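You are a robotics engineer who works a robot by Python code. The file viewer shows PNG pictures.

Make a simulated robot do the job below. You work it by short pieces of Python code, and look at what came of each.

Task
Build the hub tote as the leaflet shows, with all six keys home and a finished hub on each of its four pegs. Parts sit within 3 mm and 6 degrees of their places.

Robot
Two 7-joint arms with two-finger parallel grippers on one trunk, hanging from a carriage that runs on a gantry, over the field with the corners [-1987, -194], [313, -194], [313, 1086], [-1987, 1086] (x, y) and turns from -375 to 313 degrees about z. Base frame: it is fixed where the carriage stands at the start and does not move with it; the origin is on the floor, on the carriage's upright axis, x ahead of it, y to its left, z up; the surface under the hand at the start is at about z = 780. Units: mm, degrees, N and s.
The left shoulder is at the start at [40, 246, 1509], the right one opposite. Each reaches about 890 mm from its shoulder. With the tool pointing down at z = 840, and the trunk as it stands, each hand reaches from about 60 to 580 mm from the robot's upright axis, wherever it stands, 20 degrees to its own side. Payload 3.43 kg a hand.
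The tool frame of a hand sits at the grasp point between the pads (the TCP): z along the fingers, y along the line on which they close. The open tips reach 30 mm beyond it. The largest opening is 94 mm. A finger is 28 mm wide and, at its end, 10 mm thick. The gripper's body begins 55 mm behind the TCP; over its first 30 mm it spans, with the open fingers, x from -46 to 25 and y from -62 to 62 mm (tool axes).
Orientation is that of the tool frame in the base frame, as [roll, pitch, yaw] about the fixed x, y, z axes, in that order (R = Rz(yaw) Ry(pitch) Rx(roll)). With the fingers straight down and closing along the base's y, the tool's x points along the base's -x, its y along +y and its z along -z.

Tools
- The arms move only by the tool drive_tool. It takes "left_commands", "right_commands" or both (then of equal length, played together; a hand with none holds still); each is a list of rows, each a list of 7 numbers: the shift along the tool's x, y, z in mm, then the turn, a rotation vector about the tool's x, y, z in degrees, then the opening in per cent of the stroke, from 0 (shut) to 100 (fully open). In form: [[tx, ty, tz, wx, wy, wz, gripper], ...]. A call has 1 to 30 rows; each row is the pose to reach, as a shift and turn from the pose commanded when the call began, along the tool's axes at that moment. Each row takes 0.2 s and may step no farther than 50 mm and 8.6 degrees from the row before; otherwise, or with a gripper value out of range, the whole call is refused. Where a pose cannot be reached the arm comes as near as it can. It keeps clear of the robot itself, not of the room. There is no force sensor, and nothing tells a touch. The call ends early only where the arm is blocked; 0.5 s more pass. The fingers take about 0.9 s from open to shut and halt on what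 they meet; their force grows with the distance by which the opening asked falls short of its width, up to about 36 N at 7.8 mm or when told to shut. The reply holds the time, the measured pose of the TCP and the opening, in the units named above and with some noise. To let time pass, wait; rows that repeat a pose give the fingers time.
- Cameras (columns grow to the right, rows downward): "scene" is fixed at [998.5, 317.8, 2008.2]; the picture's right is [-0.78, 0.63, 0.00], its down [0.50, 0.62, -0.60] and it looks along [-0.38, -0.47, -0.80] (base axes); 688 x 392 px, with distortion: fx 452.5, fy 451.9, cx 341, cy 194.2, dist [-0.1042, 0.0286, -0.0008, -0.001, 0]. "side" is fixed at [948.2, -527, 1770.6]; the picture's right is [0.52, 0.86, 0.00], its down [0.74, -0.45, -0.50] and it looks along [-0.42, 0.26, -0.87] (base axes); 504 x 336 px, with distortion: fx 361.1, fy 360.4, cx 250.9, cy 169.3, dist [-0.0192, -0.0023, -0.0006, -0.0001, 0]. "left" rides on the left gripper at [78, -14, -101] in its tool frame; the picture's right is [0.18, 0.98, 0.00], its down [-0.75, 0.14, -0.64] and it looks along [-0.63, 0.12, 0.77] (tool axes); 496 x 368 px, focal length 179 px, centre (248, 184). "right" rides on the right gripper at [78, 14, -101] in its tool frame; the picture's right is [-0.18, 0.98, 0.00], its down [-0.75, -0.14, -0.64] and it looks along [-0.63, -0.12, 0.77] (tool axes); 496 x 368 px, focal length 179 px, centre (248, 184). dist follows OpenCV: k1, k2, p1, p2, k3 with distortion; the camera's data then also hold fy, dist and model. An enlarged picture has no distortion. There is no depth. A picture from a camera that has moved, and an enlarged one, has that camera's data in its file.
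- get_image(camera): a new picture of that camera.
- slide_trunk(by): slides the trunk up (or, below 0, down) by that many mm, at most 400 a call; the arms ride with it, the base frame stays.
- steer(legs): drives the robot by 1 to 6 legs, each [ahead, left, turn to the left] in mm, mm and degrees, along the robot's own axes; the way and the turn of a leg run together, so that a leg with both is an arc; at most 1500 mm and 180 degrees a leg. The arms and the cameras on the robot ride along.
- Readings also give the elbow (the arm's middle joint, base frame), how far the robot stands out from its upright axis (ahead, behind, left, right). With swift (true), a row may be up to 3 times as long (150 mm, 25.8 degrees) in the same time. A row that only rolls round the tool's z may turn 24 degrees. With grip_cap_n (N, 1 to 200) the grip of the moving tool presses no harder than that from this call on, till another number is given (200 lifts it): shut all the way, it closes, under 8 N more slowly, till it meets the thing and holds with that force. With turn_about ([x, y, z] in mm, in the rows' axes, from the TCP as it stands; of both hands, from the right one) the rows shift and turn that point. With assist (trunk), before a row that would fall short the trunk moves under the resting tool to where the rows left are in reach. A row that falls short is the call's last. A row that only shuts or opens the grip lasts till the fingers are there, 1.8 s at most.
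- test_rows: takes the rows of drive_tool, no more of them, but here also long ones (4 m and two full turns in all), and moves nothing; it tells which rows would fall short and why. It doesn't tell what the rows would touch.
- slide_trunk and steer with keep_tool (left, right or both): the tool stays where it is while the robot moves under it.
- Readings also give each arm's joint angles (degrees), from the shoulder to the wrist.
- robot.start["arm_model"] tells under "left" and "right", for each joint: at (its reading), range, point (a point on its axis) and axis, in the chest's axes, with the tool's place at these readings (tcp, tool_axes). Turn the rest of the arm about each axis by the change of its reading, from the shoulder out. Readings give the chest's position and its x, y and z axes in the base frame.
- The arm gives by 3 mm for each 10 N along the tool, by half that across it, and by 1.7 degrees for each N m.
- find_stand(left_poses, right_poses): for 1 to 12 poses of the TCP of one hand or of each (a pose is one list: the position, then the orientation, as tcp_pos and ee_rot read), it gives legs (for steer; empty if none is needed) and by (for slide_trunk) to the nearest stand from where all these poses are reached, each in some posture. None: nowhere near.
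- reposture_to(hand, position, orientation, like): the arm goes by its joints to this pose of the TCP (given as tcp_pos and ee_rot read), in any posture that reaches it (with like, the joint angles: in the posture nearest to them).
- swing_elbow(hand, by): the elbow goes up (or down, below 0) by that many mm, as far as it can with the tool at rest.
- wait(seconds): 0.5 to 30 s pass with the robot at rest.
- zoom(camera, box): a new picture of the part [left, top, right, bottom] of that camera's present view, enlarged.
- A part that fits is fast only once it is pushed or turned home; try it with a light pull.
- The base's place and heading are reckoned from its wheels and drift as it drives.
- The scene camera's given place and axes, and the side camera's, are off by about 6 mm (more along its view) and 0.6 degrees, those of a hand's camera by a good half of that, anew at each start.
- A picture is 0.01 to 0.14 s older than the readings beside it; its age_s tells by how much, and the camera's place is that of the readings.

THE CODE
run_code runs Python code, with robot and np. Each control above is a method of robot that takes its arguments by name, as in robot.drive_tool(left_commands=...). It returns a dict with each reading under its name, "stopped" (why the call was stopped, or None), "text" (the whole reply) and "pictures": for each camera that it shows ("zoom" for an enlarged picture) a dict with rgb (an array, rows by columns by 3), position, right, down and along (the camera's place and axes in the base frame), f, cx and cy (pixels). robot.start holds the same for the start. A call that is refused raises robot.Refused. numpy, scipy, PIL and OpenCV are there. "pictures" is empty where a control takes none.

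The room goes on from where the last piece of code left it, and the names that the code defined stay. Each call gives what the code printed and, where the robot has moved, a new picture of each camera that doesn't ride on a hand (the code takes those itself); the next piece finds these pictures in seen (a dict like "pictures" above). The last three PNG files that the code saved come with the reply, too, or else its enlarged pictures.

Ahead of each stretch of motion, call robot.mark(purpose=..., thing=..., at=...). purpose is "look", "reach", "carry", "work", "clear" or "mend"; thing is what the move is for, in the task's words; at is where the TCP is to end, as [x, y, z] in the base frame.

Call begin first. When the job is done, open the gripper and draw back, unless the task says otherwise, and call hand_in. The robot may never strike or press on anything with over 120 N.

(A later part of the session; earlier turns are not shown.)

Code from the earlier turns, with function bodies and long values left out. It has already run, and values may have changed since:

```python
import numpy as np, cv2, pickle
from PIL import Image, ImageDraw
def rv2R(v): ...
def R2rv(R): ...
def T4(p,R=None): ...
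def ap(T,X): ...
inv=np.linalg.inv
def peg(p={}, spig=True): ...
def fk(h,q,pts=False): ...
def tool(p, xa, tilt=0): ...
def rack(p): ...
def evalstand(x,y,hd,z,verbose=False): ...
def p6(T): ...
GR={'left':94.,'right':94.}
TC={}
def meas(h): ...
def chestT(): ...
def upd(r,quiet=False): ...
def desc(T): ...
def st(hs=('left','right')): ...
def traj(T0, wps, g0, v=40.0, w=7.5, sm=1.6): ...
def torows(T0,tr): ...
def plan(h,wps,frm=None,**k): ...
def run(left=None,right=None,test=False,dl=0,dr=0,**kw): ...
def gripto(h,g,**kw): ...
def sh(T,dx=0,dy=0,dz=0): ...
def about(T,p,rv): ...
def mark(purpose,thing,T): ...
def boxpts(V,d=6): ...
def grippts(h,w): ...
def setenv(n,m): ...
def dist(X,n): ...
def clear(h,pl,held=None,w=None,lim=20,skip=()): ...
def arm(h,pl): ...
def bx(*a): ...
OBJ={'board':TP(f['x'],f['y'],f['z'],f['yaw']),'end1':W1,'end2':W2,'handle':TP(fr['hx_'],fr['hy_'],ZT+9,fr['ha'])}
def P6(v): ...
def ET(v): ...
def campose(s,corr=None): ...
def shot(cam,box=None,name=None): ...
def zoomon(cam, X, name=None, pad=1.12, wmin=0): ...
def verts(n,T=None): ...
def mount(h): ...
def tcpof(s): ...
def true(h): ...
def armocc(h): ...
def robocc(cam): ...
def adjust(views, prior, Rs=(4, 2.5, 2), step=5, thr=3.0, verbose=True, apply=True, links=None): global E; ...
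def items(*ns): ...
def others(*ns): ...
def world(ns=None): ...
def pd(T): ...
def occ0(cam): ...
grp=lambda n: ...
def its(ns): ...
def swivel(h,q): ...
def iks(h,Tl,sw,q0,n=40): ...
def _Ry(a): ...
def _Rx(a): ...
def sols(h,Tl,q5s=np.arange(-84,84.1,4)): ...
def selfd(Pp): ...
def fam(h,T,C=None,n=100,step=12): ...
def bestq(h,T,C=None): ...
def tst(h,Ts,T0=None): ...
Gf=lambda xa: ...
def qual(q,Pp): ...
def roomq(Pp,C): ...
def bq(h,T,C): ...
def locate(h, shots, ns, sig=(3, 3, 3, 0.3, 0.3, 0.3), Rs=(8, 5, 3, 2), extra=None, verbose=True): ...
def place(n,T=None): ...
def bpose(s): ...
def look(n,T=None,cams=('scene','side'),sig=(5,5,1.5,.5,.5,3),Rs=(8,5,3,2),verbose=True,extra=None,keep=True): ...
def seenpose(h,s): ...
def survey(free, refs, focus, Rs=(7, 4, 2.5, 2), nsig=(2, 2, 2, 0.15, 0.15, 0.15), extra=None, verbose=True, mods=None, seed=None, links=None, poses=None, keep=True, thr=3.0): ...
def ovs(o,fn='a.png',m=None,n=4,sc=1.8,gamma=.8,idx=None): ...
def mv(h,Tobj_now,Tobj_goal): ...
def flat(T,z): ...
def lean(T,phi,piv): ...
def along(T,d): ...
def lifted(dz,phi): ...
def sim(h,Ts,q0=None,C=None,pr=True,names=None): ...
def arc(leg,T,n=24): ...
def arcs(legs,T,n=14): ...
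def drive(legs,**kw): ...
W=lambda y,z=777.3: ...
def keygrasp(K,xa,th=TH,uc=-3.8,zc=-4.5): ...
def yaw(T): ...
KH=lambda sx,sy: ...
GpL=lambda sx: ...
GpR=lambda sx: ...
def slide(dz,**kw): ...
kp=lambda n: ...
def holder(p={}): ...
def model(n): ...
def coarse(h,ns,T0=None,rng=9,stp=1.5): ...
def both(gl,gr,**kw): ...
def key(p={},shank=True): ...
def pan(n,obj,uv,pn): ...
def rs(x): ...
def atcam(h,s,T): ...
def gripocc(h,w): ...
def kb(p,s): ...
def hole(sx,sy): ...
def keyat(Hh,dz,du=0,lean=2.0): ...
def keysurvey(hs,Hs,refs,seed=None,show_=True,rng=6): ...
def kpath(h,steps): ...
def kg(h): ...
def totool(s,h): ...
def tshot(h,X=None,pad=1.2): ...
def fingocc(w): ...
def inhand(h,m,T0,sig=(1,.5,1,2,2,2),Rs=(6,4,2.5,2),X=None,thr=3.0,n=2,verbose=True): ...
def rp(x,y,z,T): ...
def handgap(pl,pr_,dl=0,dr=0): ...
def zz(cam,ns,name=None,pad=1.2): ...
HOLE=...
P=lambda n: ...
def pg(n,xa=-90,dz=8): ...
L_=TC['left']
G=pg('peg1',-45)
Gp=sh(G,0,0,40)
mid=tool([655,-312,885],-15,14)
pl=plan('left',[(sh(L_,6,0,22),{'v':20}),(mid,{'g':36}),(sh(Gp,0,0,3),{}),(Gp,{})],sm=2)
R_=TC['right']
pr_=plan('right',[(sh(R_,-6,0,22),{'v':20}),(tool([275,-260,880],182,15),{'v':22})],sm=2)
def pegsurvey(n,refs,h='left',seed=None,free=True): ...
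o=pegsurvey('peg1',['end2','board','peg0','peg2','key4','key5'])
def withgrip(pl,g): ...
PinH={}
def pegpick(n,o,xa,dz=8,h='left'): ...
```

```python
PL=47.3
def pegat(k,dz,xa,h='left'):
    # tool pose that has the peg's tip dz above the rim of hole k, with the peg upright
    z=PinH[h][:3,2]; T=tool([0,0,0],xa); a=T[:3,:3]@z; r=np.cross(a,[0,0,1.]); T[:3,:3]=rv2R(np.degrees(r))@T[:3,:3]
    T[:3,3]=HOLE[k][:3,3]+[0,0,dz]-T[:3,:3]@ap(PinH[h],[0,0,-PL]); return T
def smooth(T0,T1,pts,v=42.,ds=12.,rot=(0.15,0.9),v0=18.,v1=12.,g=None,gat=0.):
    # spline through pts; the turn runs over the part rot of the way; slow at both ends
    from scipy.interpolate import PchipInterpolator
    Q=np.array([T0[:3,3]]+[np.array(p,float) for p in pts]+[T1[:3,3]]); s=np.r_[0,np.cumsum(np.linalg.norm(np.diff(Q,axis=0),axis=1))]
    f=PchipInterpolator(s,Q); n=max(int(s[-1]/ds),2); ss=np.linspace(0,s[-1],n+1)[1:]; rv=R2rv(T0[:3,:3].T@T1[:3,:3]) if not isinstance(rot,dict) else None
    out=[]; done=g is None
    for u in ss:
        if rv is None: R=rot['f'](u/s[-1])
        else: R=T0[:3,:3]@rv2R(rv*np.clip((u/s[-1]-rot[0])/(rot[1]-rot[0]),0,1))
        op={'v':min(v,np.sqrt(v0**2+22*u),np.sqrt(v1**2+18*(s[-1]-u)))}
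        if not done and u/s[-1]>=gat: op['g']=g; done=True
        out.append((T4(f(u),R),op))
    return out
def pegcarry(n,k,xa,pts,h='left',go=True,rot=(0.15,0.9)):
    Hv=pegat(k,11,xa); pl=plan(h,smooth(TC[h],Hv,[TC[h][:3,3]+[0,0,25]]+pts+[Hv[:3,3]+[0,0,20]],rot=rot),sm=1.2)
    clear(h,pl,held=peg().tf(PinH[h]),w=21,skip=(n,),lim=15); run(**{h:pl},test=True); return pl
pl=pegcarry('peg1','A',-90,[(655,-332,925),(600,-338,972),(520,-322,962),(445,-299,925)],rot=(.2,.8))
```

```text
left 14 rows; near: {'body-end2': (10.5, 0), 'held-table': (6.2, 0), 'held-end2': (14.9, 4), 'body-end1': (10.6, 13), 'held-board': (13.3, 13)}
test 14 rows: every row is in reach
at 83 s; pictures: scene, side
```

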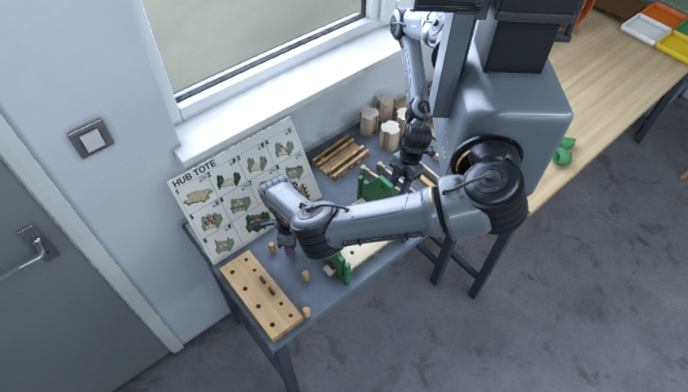

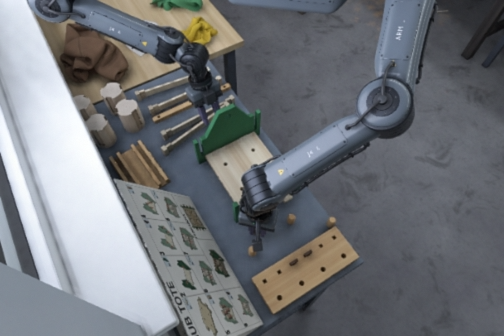

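```python
pl=pegcarry('peg1','A',-90,[(657,-332,928),(600,-338,978),(520,-322,965),(445,-299,925)],rot=(.2,.8))
mark('carry','peg',pl[1][-1][0]); run(left=pl); st(['left'])
def holesurvey(n,k,refs,h='left',seed=None,again=True):
    if again: 
        PinH[h],im=inhand(h,peg(spig=False),PinH[h],sig=(.5,.4,.5,1,1,0),X=ap(PinH[h],np.concatenate(peg().S)))
    OBJ[n]=TC[h]@PinH[h]; sd=coarse(h,refs,rng=6) if seed is None else seed; OBJ[n]=sd@PinH[h]
    o=survey({},refs,{h:[None,ap(HOLE[k],[[x,y,z] for x in(-60,60) for y in(-60,60) for z in(0,30)]),ap(HOLE[k],[[x,y,z] for x in(-15,15) for y in(-15,15) for z in(0,40)])]},nsig=(1.5,1.5,1.5,.2,.2,.3),Rs=(4,3,2.5,2),seed={h:sd},verbose=False)
    OBJ[n]=o[h]@PinH[h]; print('peg tip minus hole',ap(OBJ[n],[0,0,-PL])-HOLE[k][:3,3],'up',np.degrees(OBJ[n][:2,2])); ovs(o,idx=[0,2]); return o
o=holesurvey('peg1','A',['board','end1','end2'])
```

```text
left 14 rows; near: {'body-end2': (10.5, 0), 'held-table': (6.3, 0), 'body-end1': (10.6, 13), 'held-board': (13.3, 13)}
test 14 rows: every row is in reach
left p=[ 423.05 -293.2   877.8 ] xa=-89.90 tilt=-0.10 side=-0.80 w 20.7 q [68.6, -16.0, -118.6, 82.5, -65.7, -18.0, -39.5]
t 86.2 chest [303.4, -35.1, 1394.4] base [304.0, -34.8, -40.4]
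n [95, 95] med|r| 0.18 x=0.05(0.10) y=-0.04(0.06) z=0.09(0.16) a=0.02(0.07) b=0.03(0.09) c=0.00(0.00)
left coarse (np.float64(12.191001464539344), array([-1.5,  1.5, -3. ]))
left seen p=[ 424.46 -293.47  874.45] xa=-89.91 tilt=0.07 side=-0.46 minus commanded [-1.71  0.62 -2.76] [-0.05 -0.18  0.09]
peg tip minus hole [-1.53  0.54  8.32] up [-0.18  0.02]
at 86 s; pictures: scene, side, a.png
```

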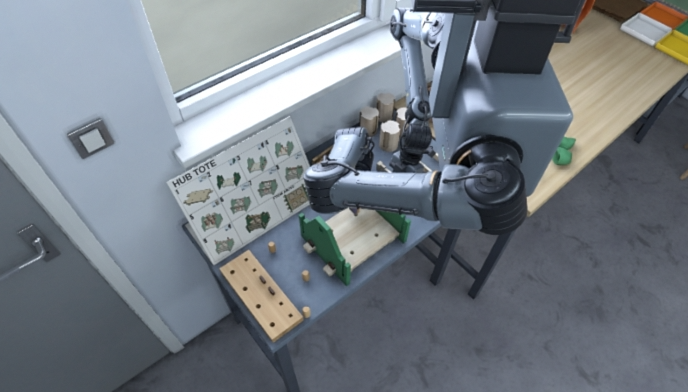

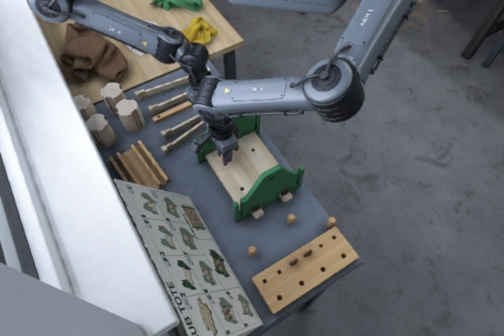

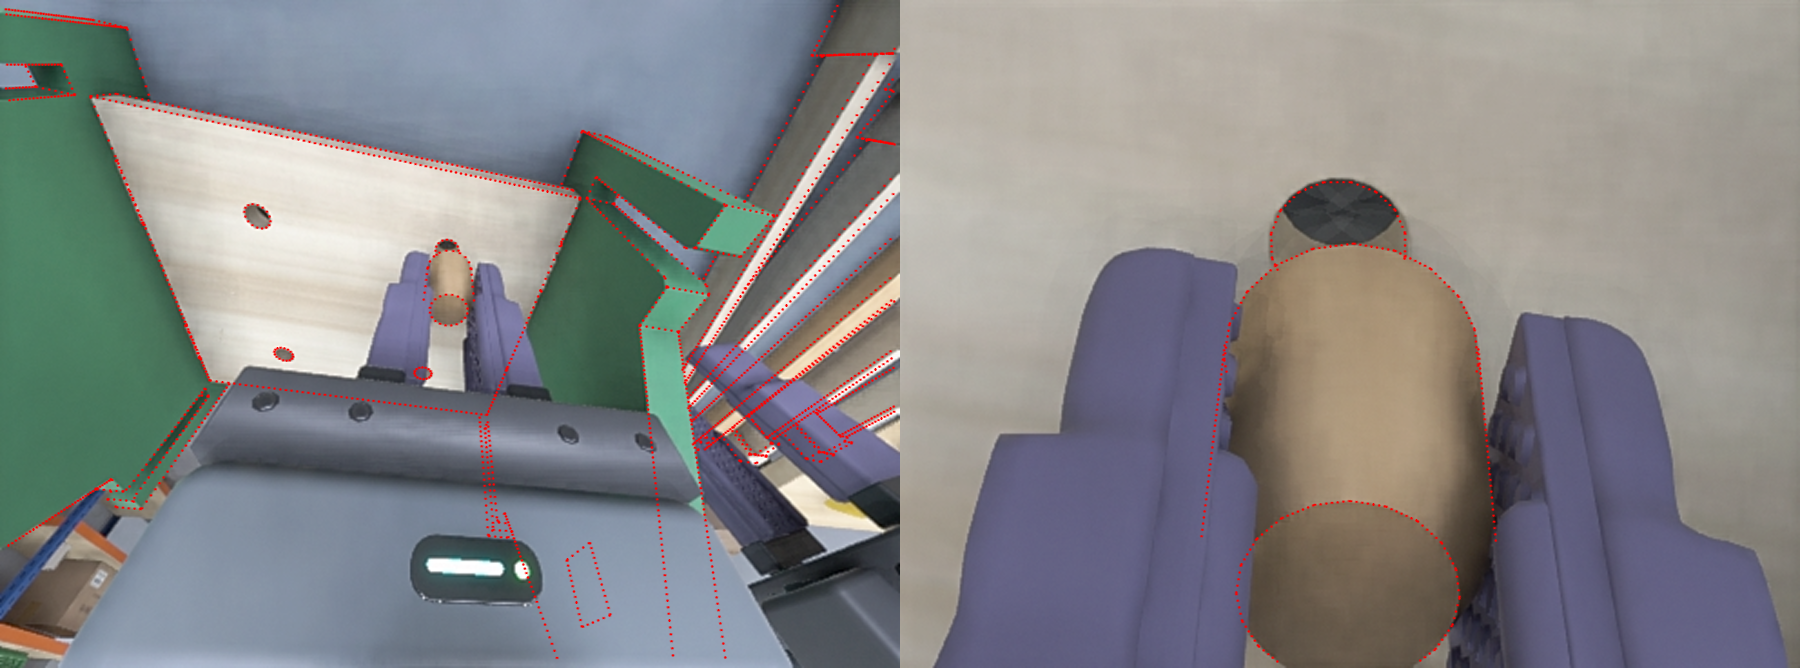

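```python
def peginsert(n,k,o,xa=-90,h='left',dep=-16.5):
    TC[h]=o[h]; pl=plan(h,[(pegat(k,2.5,xa),{'v':5}),(pegat(k,-5,xa),{'v':4.5}),(pegat(k,dep,xa),{'v':5.5})],sm=1)
    mark('work','peg: press home in the board',pl[1][-1][0]); run(**{h:pl}); st([h])
    return holesurvey(n,k,['board','end1','end2'],h,seed=sh(TC[h],0,0,-12.8-dep))
o=peginsert('peg1','A',o,dep=-17.5)
```

```text
left p=[ 425.95 -293.3   855.1 ] xa=-89.90 tilt=-0.00 side=-0.70 w 20.7 q [64.1, -15.2, -117.8, 78.1, -65.3, -20.7, -44.3]
t 87.8 chest [304.6, -35.5, 1394.2] base [304.0, -34.8, -40.4]
n [86, 87] med|r| 0.19 x=-0.01(0.10) y=0.01(0.07) z=-0.00(0.16) a=-0.02(0.08) b=0.07(0.09) c=-0.00(0.00)
left seen p=[ 425.93 -293.89  852.32] xa=-89.91 tilt=0.13 side=-0.47 minus commanded [-0.22  0.13  3.69] [ 0.04 -0.18  0.09]
peg tip minus hole [ -0.1    0.21 -13.81] up [-0.12 -0.07]
at 88 s; pictures: scene, side, a.png
```

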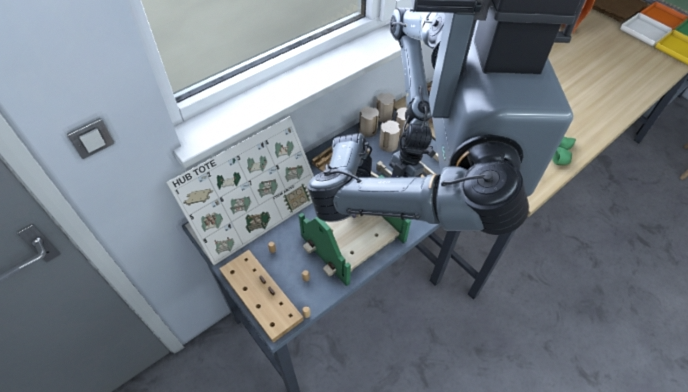

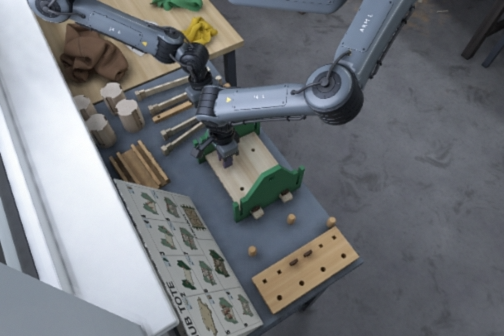

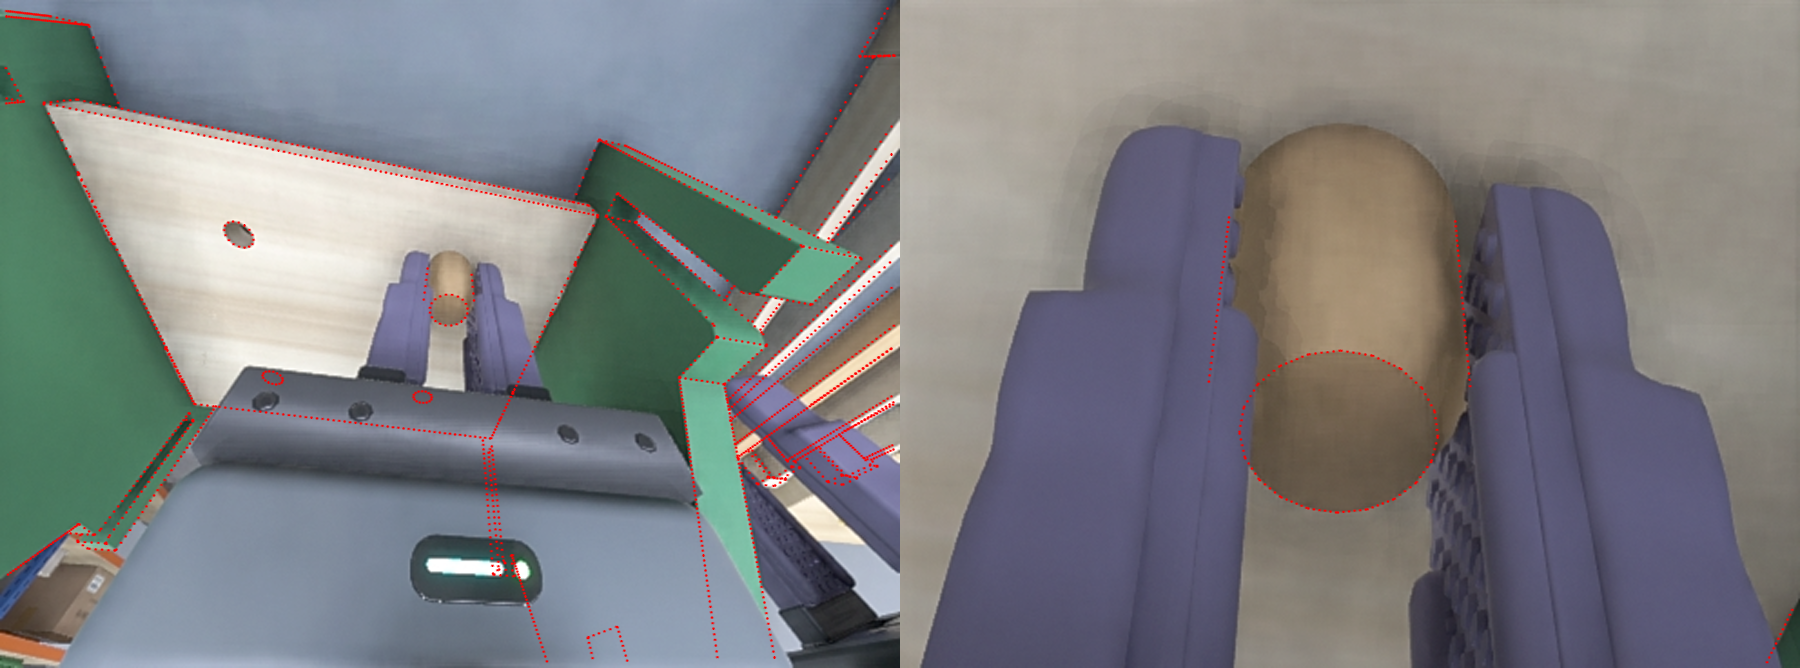

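```python
pl=plan('left',[(pegat('A',-11,-90),{'v':7})],sm=1); mark('work','peg: check with a light pull',pl[1][-1][0]); run(left=pl)
o=holesurvey('peg1','A',['board','end1','end2'],seed=TC['left'])
```

```text
n [85, 88] med|r| 0.19 x=0.00(0.10) y=0.00(0.07) z=-0.00(0.16) a=0.03(0.09) b=-0.02(0.10) c=-0.00(0.00)
left seen p=[ 426.23 -294.3   856.48] xa=-89.92 tilt=0.11 side=-0.48 minus commanded [ 0.08 -0.27  1.34] [ 0.05 -0.13  0.08]
peg tip minus hole [ 0.23 -0.21 -9.66] up [-0.16 -0.06]
at 89 s; pictures: scene, side, a.png
```

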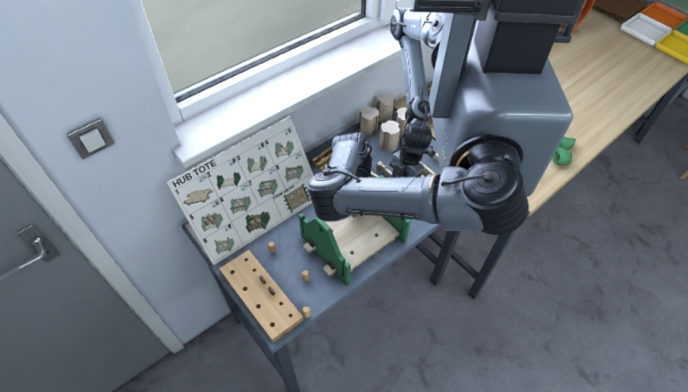

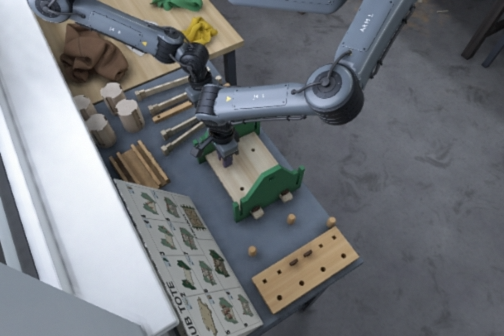

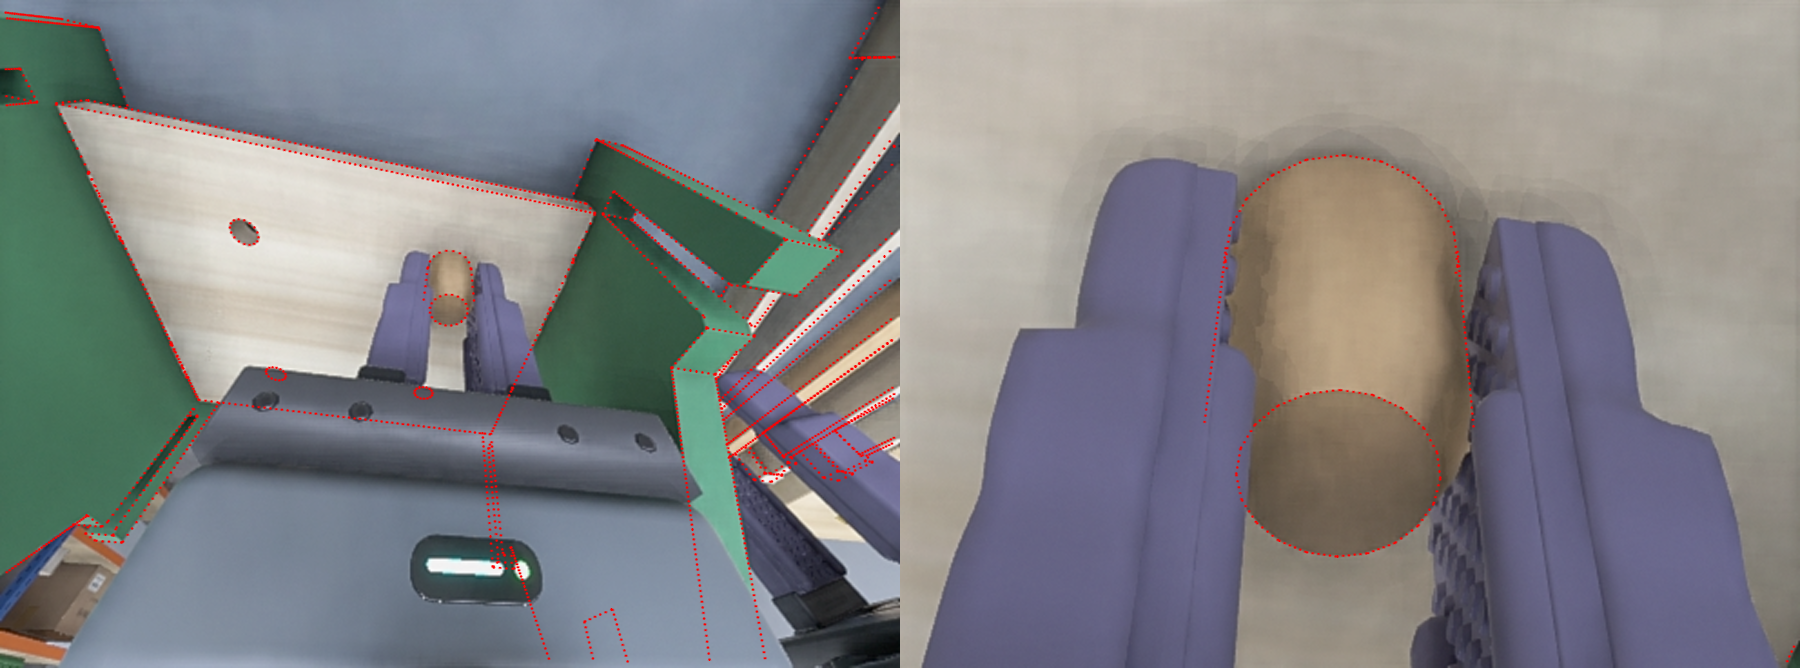

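```python
def cat(*pls):
    tr=[]
    for p in pls: tr+=list(p[1])
    return (pls[0][0],tr)
def pegnext(n,k,nxt,pts,xa=-90,dz=8,h='left',go=True):
    place(n,T4(HOLE[k][:3,3]+[0,0,34.2])); T0=TC[h]; Gp=sh(pg(nxt,xa,dz),0,0,40); g0=GR[h]; GR[h]=36
    pl=plan(h,smooth(T0,Gp,[T0[:3,3]+[0,0,32]]+pts+[Gp[:3,3]+[0,0,12]],v0=20,v1=14),sm=1.2); GR[h]=g0
    clear(h,pl,lim=16); run(**{h:pl},test=True)
    if go:
        mark('clear','peg',T0); gripto(h,36); mark('reach','peg',Gp); run(**{h:pl}); st([h])
    return pl
TC['left']=o['left']
pl=plan('left',[(pegat('A',-15,-90),{'v':7})],sm=1); mark('work','peg: press home in the board',pl[1][-1][0]); run(left=pl)
pl=pegnext('peg1','A','peg0',[(470,-312,925),(594,-352,955),(685,-366,925)],go=False)
```

```text
left 13 rows; near: {'finger-board': (15.2, 0), 'finger-peg1': (5.0, 1), 'body-end1': (10.5, 0)}
test 13 rows: every row is in reach
at 89 s; pictures: scene, side
```

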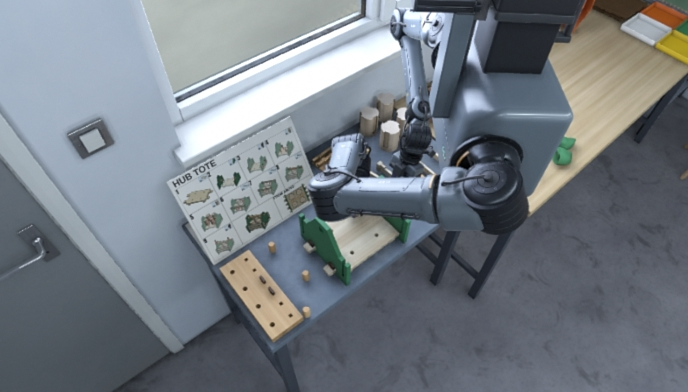

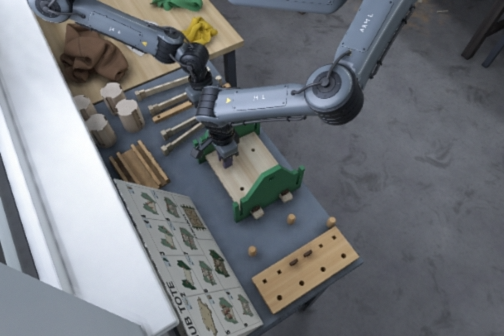

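```python
pl=pegnext('peg1','A','peg0',[(426.5,-294.5,894),(475,-314,932),(594,-352,956),(685,-366,925)])
o=pegsurvey('peg0',['end2','board','holder','peg2','key4','key2']); ovs(o)
```

```text
left 13 rows; near: {'finger-board': (15.3, 0), 'finger-peg1': (6.0, 1), 'body-end1': (10.5, 0)}
test 13 rows: every row is in reach
left p=[ 702.45 -368.02  874.3 ] xa=-90.40 tilt=-0.00 side=0.00 w 36.6 q [72.6, -4.6, -116.4, 48.6, -60.0, 2.6, -82.0]
t 93.2 chest [304.3, -35.6, 1393.9] base [304.0, -34.8, -40.4]
left coarse (np.float64(12.604592738008245), array([ 1.5, -1.5, -1.5]))
peg0 [ 703.01 -367.58  824.1 ] yaw=0.00 up=[0. 0.]
left seen p=[ 703.78 -369.08  870.84] xa=-90.41 tilt=-0.02 side=0.05 minus commanded [ 0.65 -1.59 -1.26] [-0.02  0.05 -0.41]
at 93 s; pictures: scene, side, a.png
```

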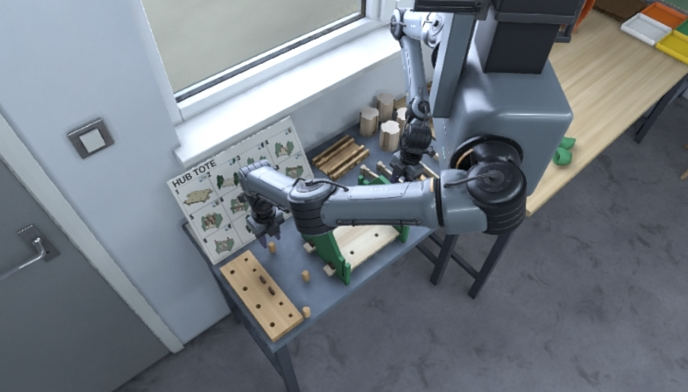

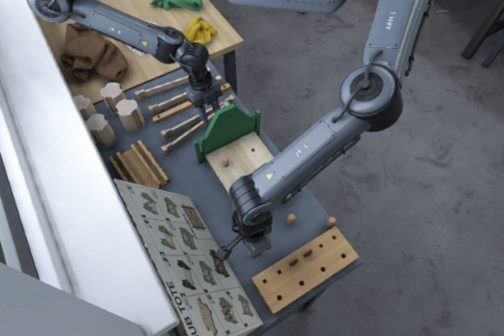

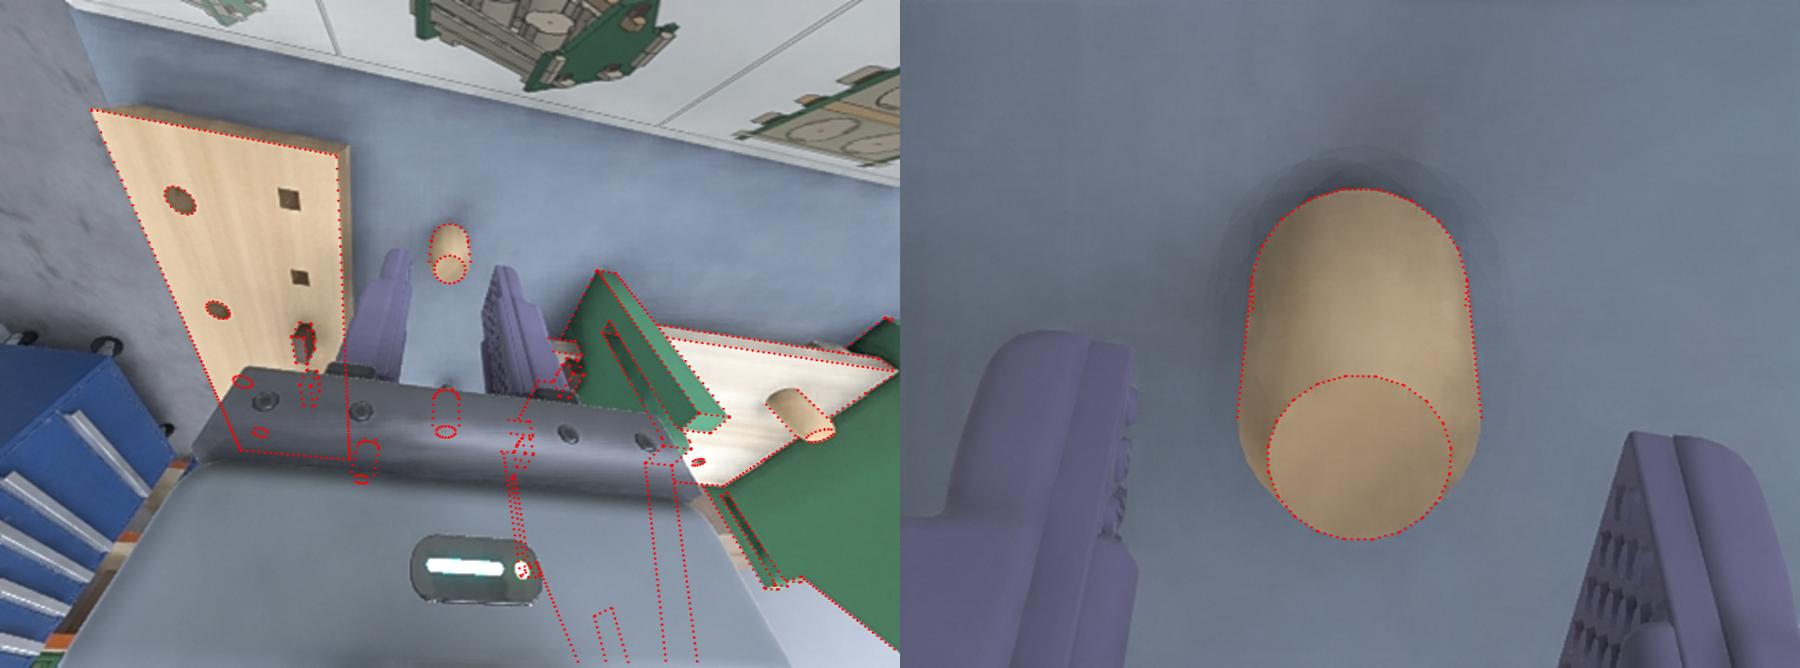

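```python
pegpick('peg0',o,-90)
pl=pegcarry('peg0','B',-90,[(680,-362,925),(596,-342,976),(540,-312,955),(527,-297,920)])
```

```text
left 5 rows; near: {'finger-peg0': (7.0, 2)}
left p=[ 701.55 -365.82  835.9 ] xa=-90.00 tilt=-0.00 side=0.10 w 20.8 q [67.9, -8.2, -119.2, 39.4, -56.8, 4.5, -84.8]
t 95.2 chest [304.3, -35.6, 1393.9] base [304.0, -34.8, -40.4]
n [93, 93] med|r| 0.18 x=-0.15(0.04) y=-0.59(0.11) z=-1.29(0.17) a=-0.10(0.09) b=-0.14(0.08) c=0.00(0.00)
peg in hand [0.59 0.15 9.29] [-0.  0. -1.]
left 12 rows; near: {'held-table': (5.4, 0), 'finger-end2': (14.4, 7), 'body-end2': (10.0, 8), 'held-board': (13.3, 11)}
test 12 rows: every row is in reach
at 95 s; pictures: scene, side, b.png
```

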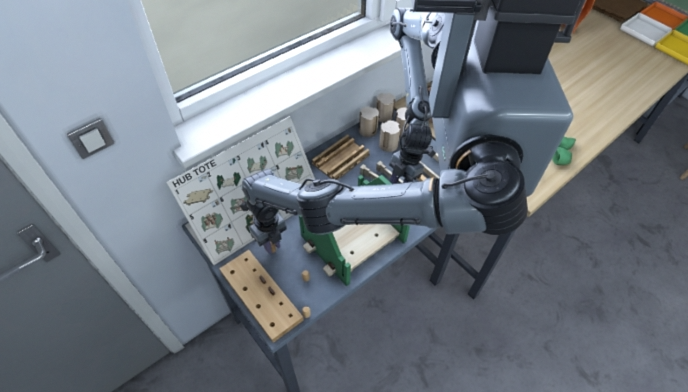

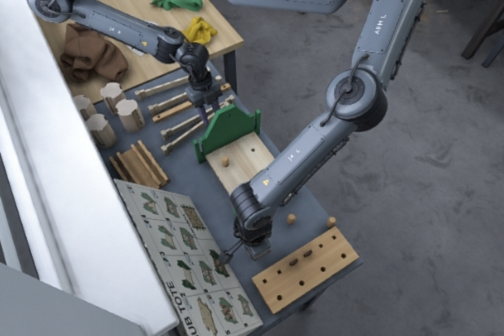

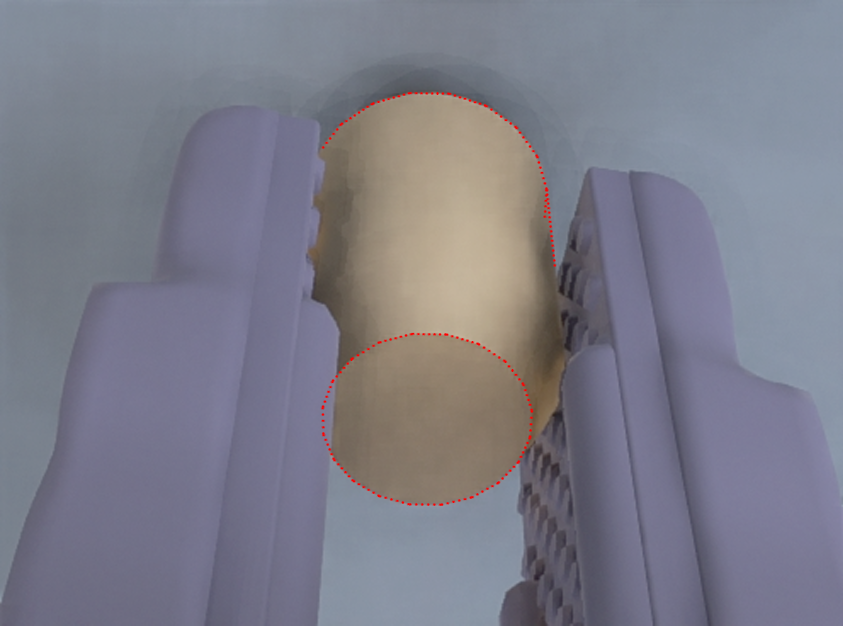

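```python
pl=pegcarry('peg0','B',-90,[(680,-364,925),(596,-348,977),(530,-326,955),(523,-301,918)])
mark('carry','peg',pl[1][-1][0]); run(left=pl); st(['left'])
o=holesurvey('peg0','B',['board','end1','end2','peg1'])
```

```text
left 12 rows; near: {'held-table': (5.6, 0), 'body-end2': (11.0, 10), 'held-board': (13.3, 11)}
test 12 rows: every row is in reach
left p=[ 524.85 -293.11  881.5 ] xa=-90.00 tilt=0.10 side=0.20 w 20.8 q [71.4, -3.1, -115.6, 84.3, -63.8, -15.9, -51.5]
t 98.0 chest [304.6, -34.9, 1395.1] base [304.0, -34.8, -40.4]
n [95, 95] med|r| 0.18 x=0.03(0.03) y=-0.05(0.11) z=0.03(0.16) a=0.04(0.09) b=0.08(0.07) c=0.00(0.00)
left coarse (np.float64(12.450060478333008), array([-1.5,  0. ,  0. ]))
left seen p=[ 525.06 -294.65  878.32] xa=-89.93 tilt=0.01 side=0.35 minus commanded [-1.29 -0.08 -0.14] [-0.09  0.2   0.07]
peg tip minus hole [-1.52 -0.18 10.89] up [0.28 0.05]
at 98 s; pictures: scene, side, a.png
```

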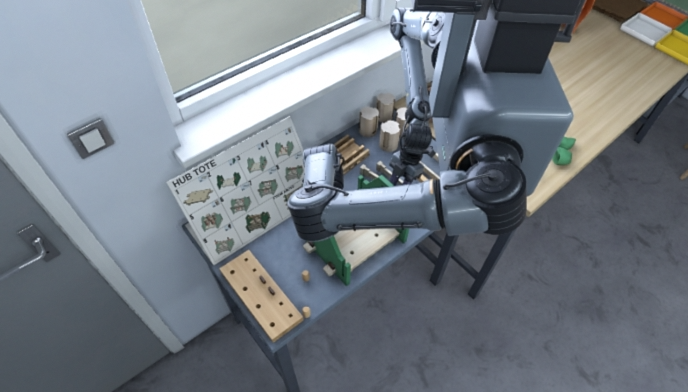

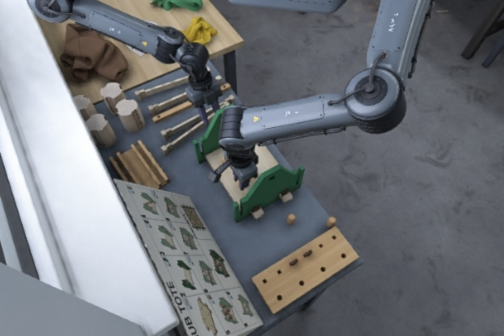

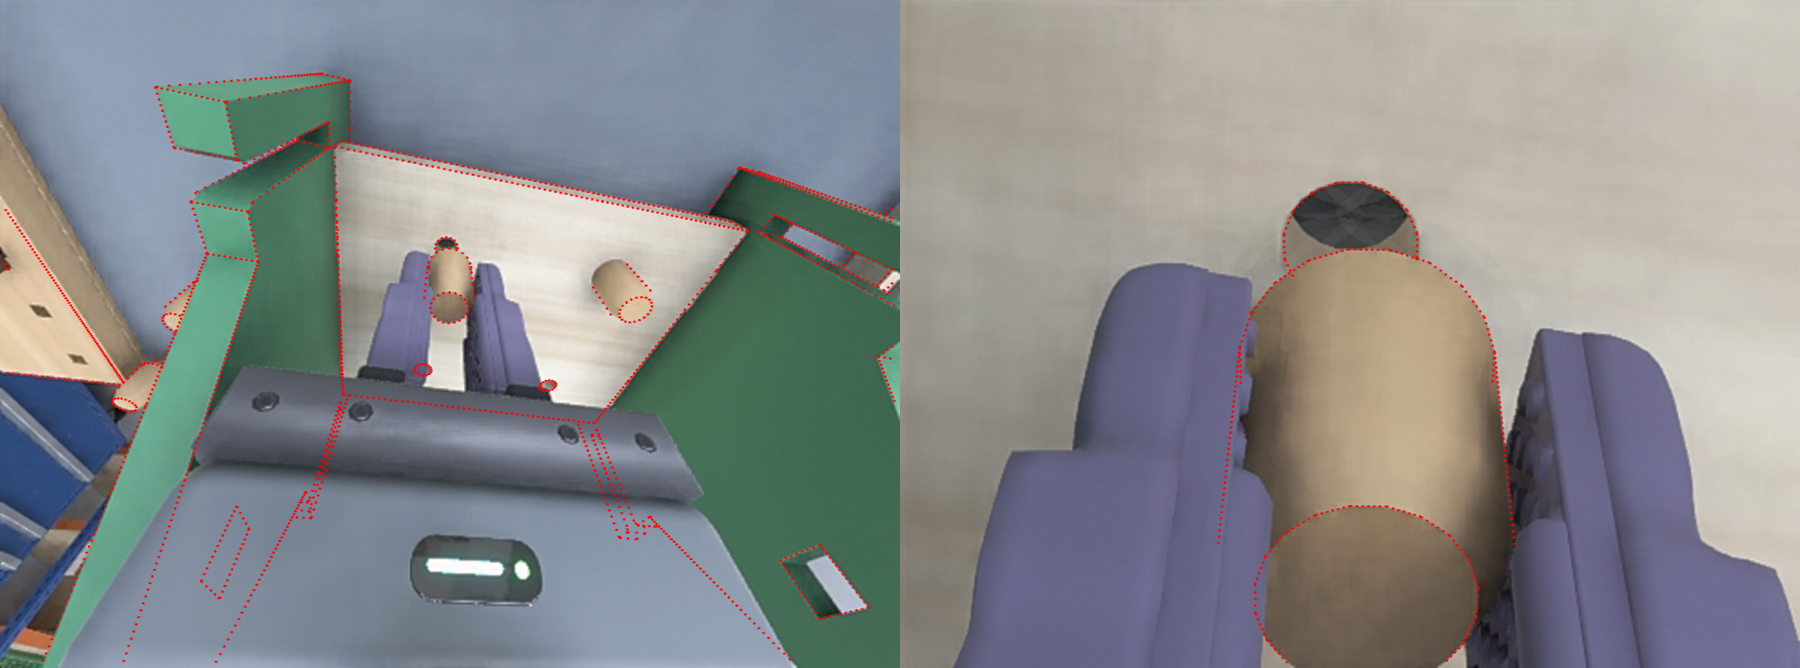

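```python
o=peginsert('peg0','B',o,dep=-16)
pl=pegnext('peg0','B','peg2',[(526,-296,900),(535,-304,965),(594,-304,1003),(665,-262,975),(681,-228,925)],go=False)
```

```text
left p=[ 525.05 -294.31  855.6 ] xa=-90.00 tilt=0.10 side=0.20 w 20.8 q [69.0, -3.8, -117.5, 80.5, -61.0, -16.4, -54.3]
t 99.7 chest [304.6, -34.9, 1395.1] base [304.0, -34.8, -40.4]
n [88, 88] med|r| 0.18 x=0.01(0.04) y=0.04(0.11) z=-0.00(0.16) a=-0.06(0.09) b=0.08(0.09) c=-0.00(0.00)
left seen p=[ 526.56 -293.81  853.39] xa=-89.97 tilt=0.00 side=0.28 minus commanded [0.25 0.71 1.96] [-0.06  0.21  0.03]
peg tip minus hole [ -0.01   0.64 -14.04] up [0.29 0.12]
left 13 rows; near: {'finger-board': (15.8, 0), 'finger-peg0': (7.1, 1), 'body-end2': (9.3, 2), 'finger-end2': (1.9, 6)}
test 13 rows: every row is in reach
at 100 s; pictures: scene, side, a.png
```

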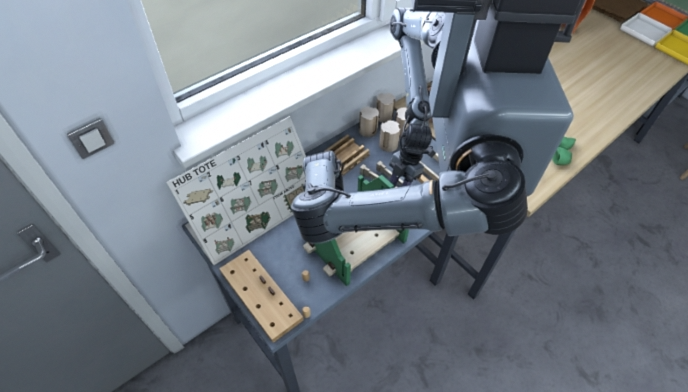

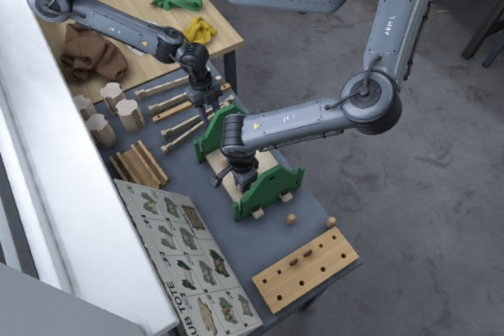

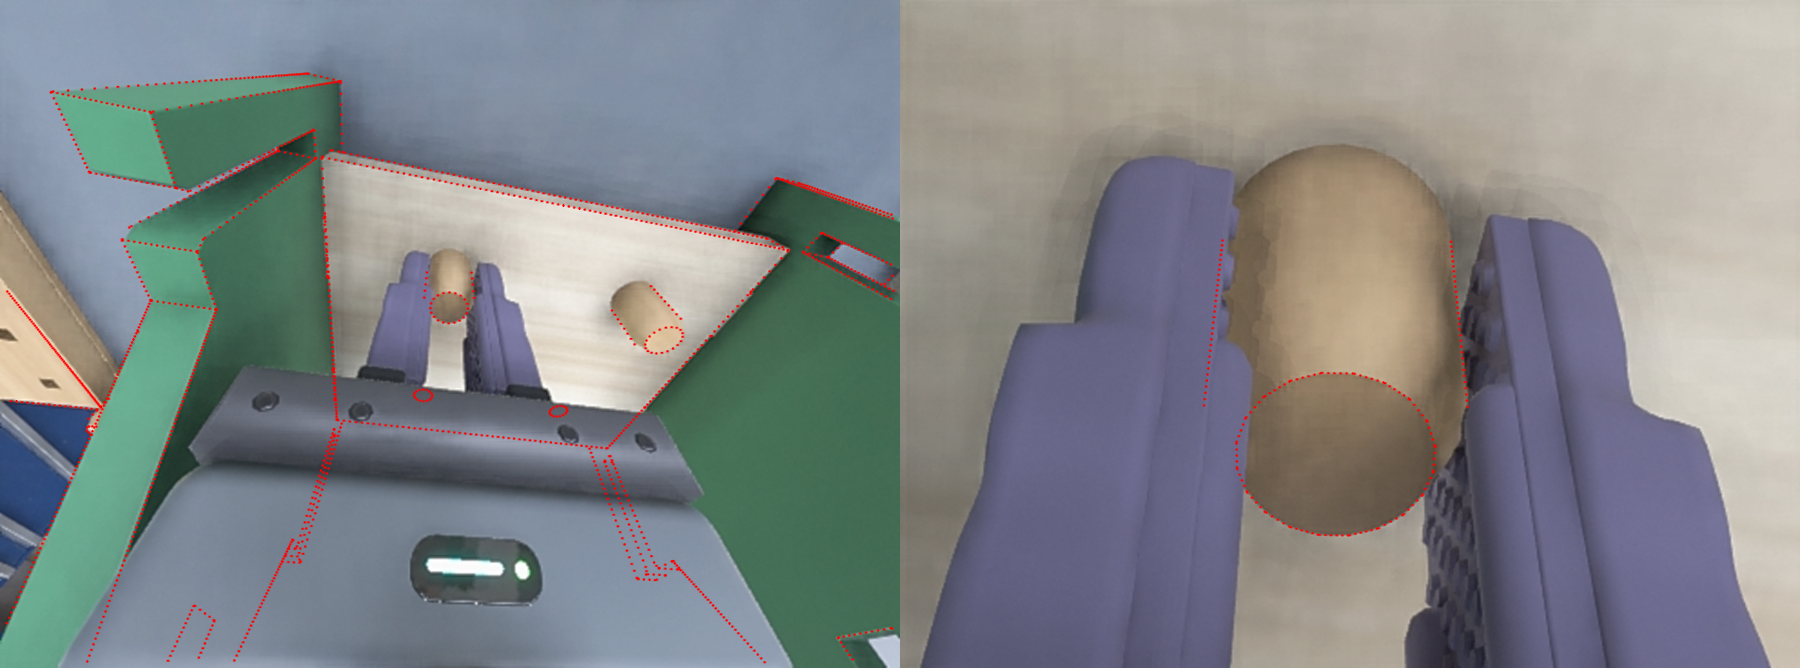

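```python
pts=[(526,-297,900),(531,-312,962),(594,-318,1000),(650,-296,992),(679,-238,935)]
pl=pegnext('peg0','B','peg2',pts,go=False)
```

```text
left 13 rows; near: {'finger-peg0': (7.1, 0), 'body-end2': (10.7, 2), 'finger-end2': (12.5, 4)}
test 13 rows: every row is in reach
at 100 s; pictures: scene, side
```

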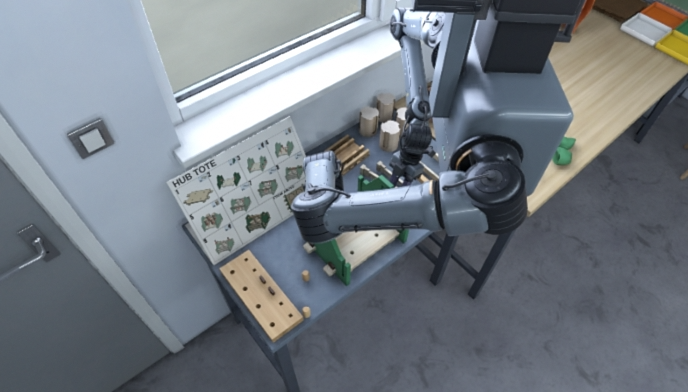

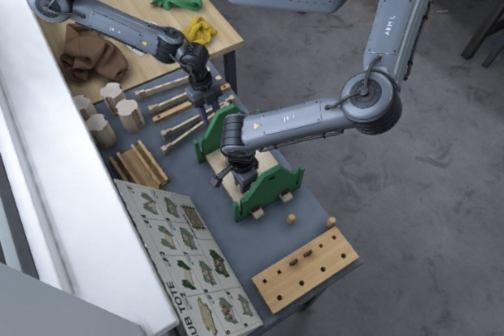

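```python
pts=[(526,-298,900),(529,-317,964),(594,-324,1000),(650,-299,992),(679,-238,935)]
pl=pegnext('peg0','B','peg2',pts)
o=pegsurvey('peg2',['end2','board','holder','key3','key4','key2','key5']); ovs(o)
```

```text
left 13 rows; near: {'finger-peg0': (7.1, 0), 'body-end2': (11.0, 0), 'finger-end2': (13.4, 6)}
test 13 rows: every row is in reach
left p=[ 681.56 -219.32  877.5 ] xa=-89.91 tilt=0.30 side=-0.10 w 36.2 q [75.7, 19.6, -118.4, 90.8, -57.2, -13.9, -68.9]
t 103.5 chest [304.7, -35.2, 1396.5] base [304.0, -34.8, -40.4]
left coarse (np.float64(11.92842541572885), array([3. , 1.5, 3. ]))
peg2 [ 681.78 -223.43  824.1 ] yaw=0.00 up=[0. 0.]
left seen p=[ 684.09 -221.34  874.76] xa=-89.95 tilt=0.28 side=-0.04 minus commanded [2.62 1.95 2.66] [ 0.28 -0.04  0.05]
at 104 s; pictures: scene, side, a.png
```

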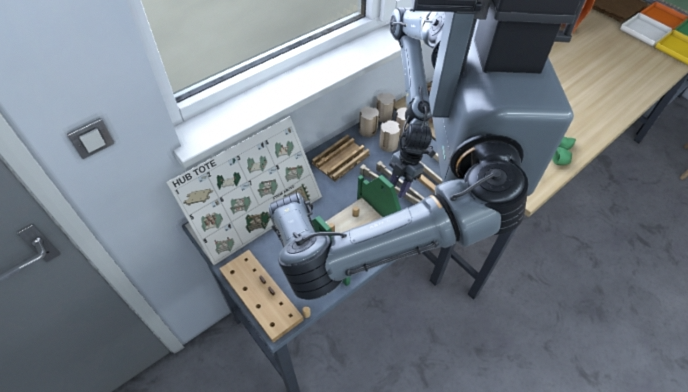

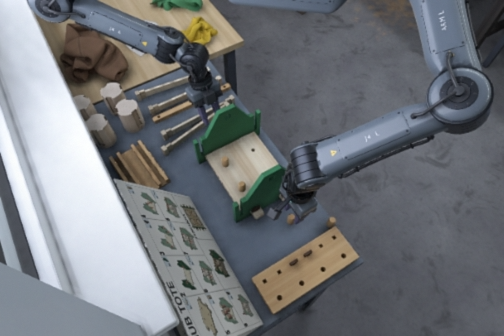

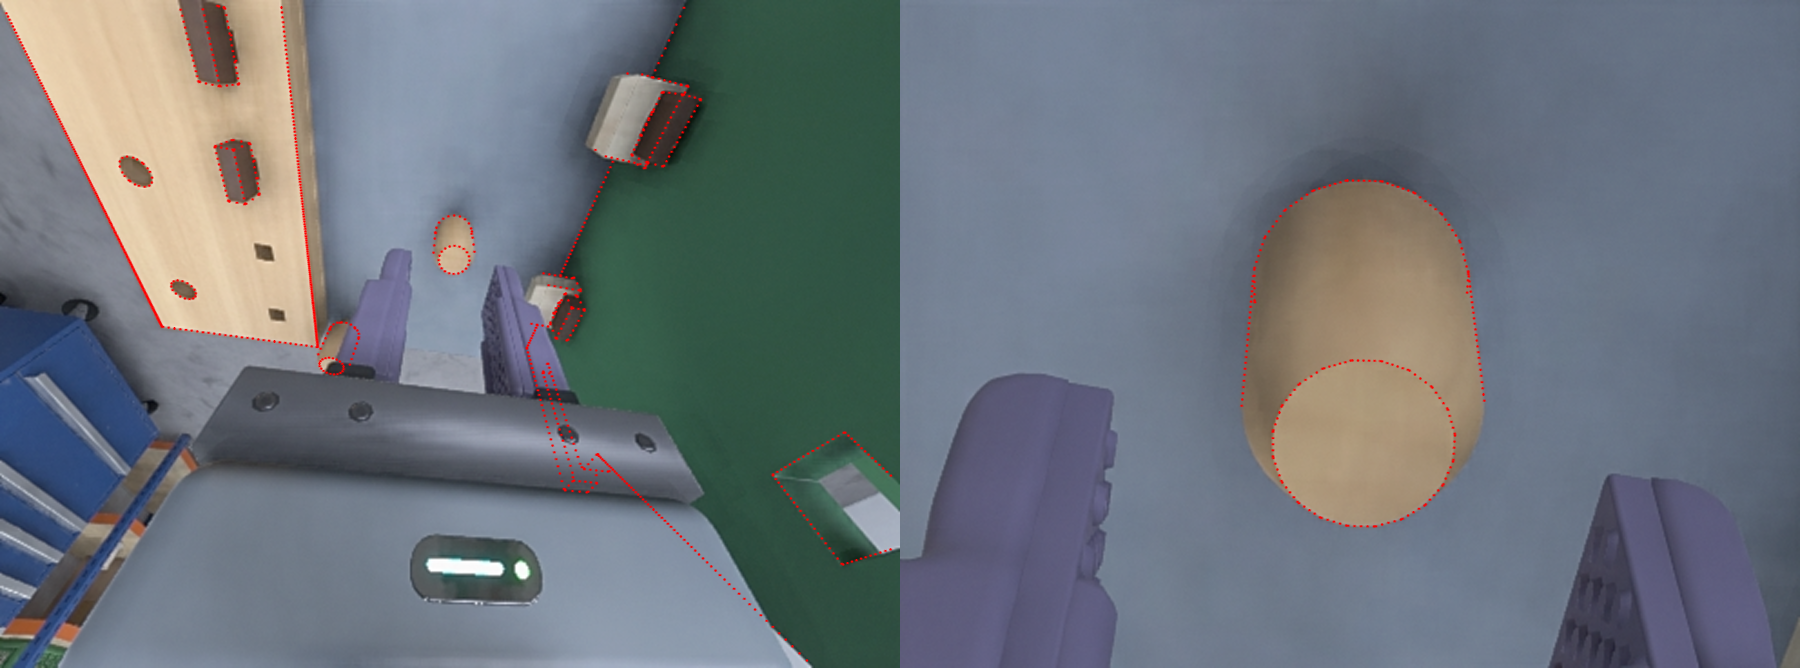

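```python
pegpick('peg2',o,-90)
pl=pegcarry('peg2','C',-90,[(668,-185,928),(596,-155,978),(515,-170,962),(445,-190,922)])
sim('left',[t for t,g in pl[1]][3::2])
```

```text
left 5 rows; near: {'finger-peg2': (6.7, 2)}
left p=[ 678.26 -223.92  834.5 ] xa=-89.90 tilt=-0.10 side=-0.20 w 20.3 q [71.1, 16.9, -120.1, 83.8, -52.7, -14.6, -72.4]
t 105.5 chest [304.6, -35.2, 1396.5] base [304.0, -34.8, -40.4]
n [91, 91] med|r| 0.18 x=-0.05(0.04) y=1.25(0.13) z=-0.11(0.19) a=-0.02(0.10) b=0.09(0.08) c=0.00(0.00)
peg in hand [-1.25  0.05  8.11] [-0. -0. -1.]
left 14 rows; near: {'held-table': (6.4, 0), 'held-end2': (15.0, 5), 'body-end1': (11.1, 13), 'held-board': (13.3, 13)}
test 14 rows: every row is in reach
   0 [  81   27 -117  107  -63  -17  -61] minqual 21 self 158 elbow [ 812   23 1332] 
   1 [  83   25 -115  121  -69  -19  -45] minqual 14 self 155 elbow [ 810   11 1344] 
   2 [  79   12 -114  121  -72  -23  -32] minqual 11 self 131 elbow [ 773  -53 1319] 
   3 [  73    0 -116  113  -73  -26  -27] minqual 11 self 105 elbow [ 719 -102 1283] 
   4 [  68   -6 -119  104  -70  -28  -29] minqual 12 self 91 elbow [ 687 -115 1255] 
   5 [  66   -6 -120  102  -68  -29  -31] minqual 15 self 90 elbow [ 682 -113 1245]
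at 106 s; pictures: scene, side, b.png
```

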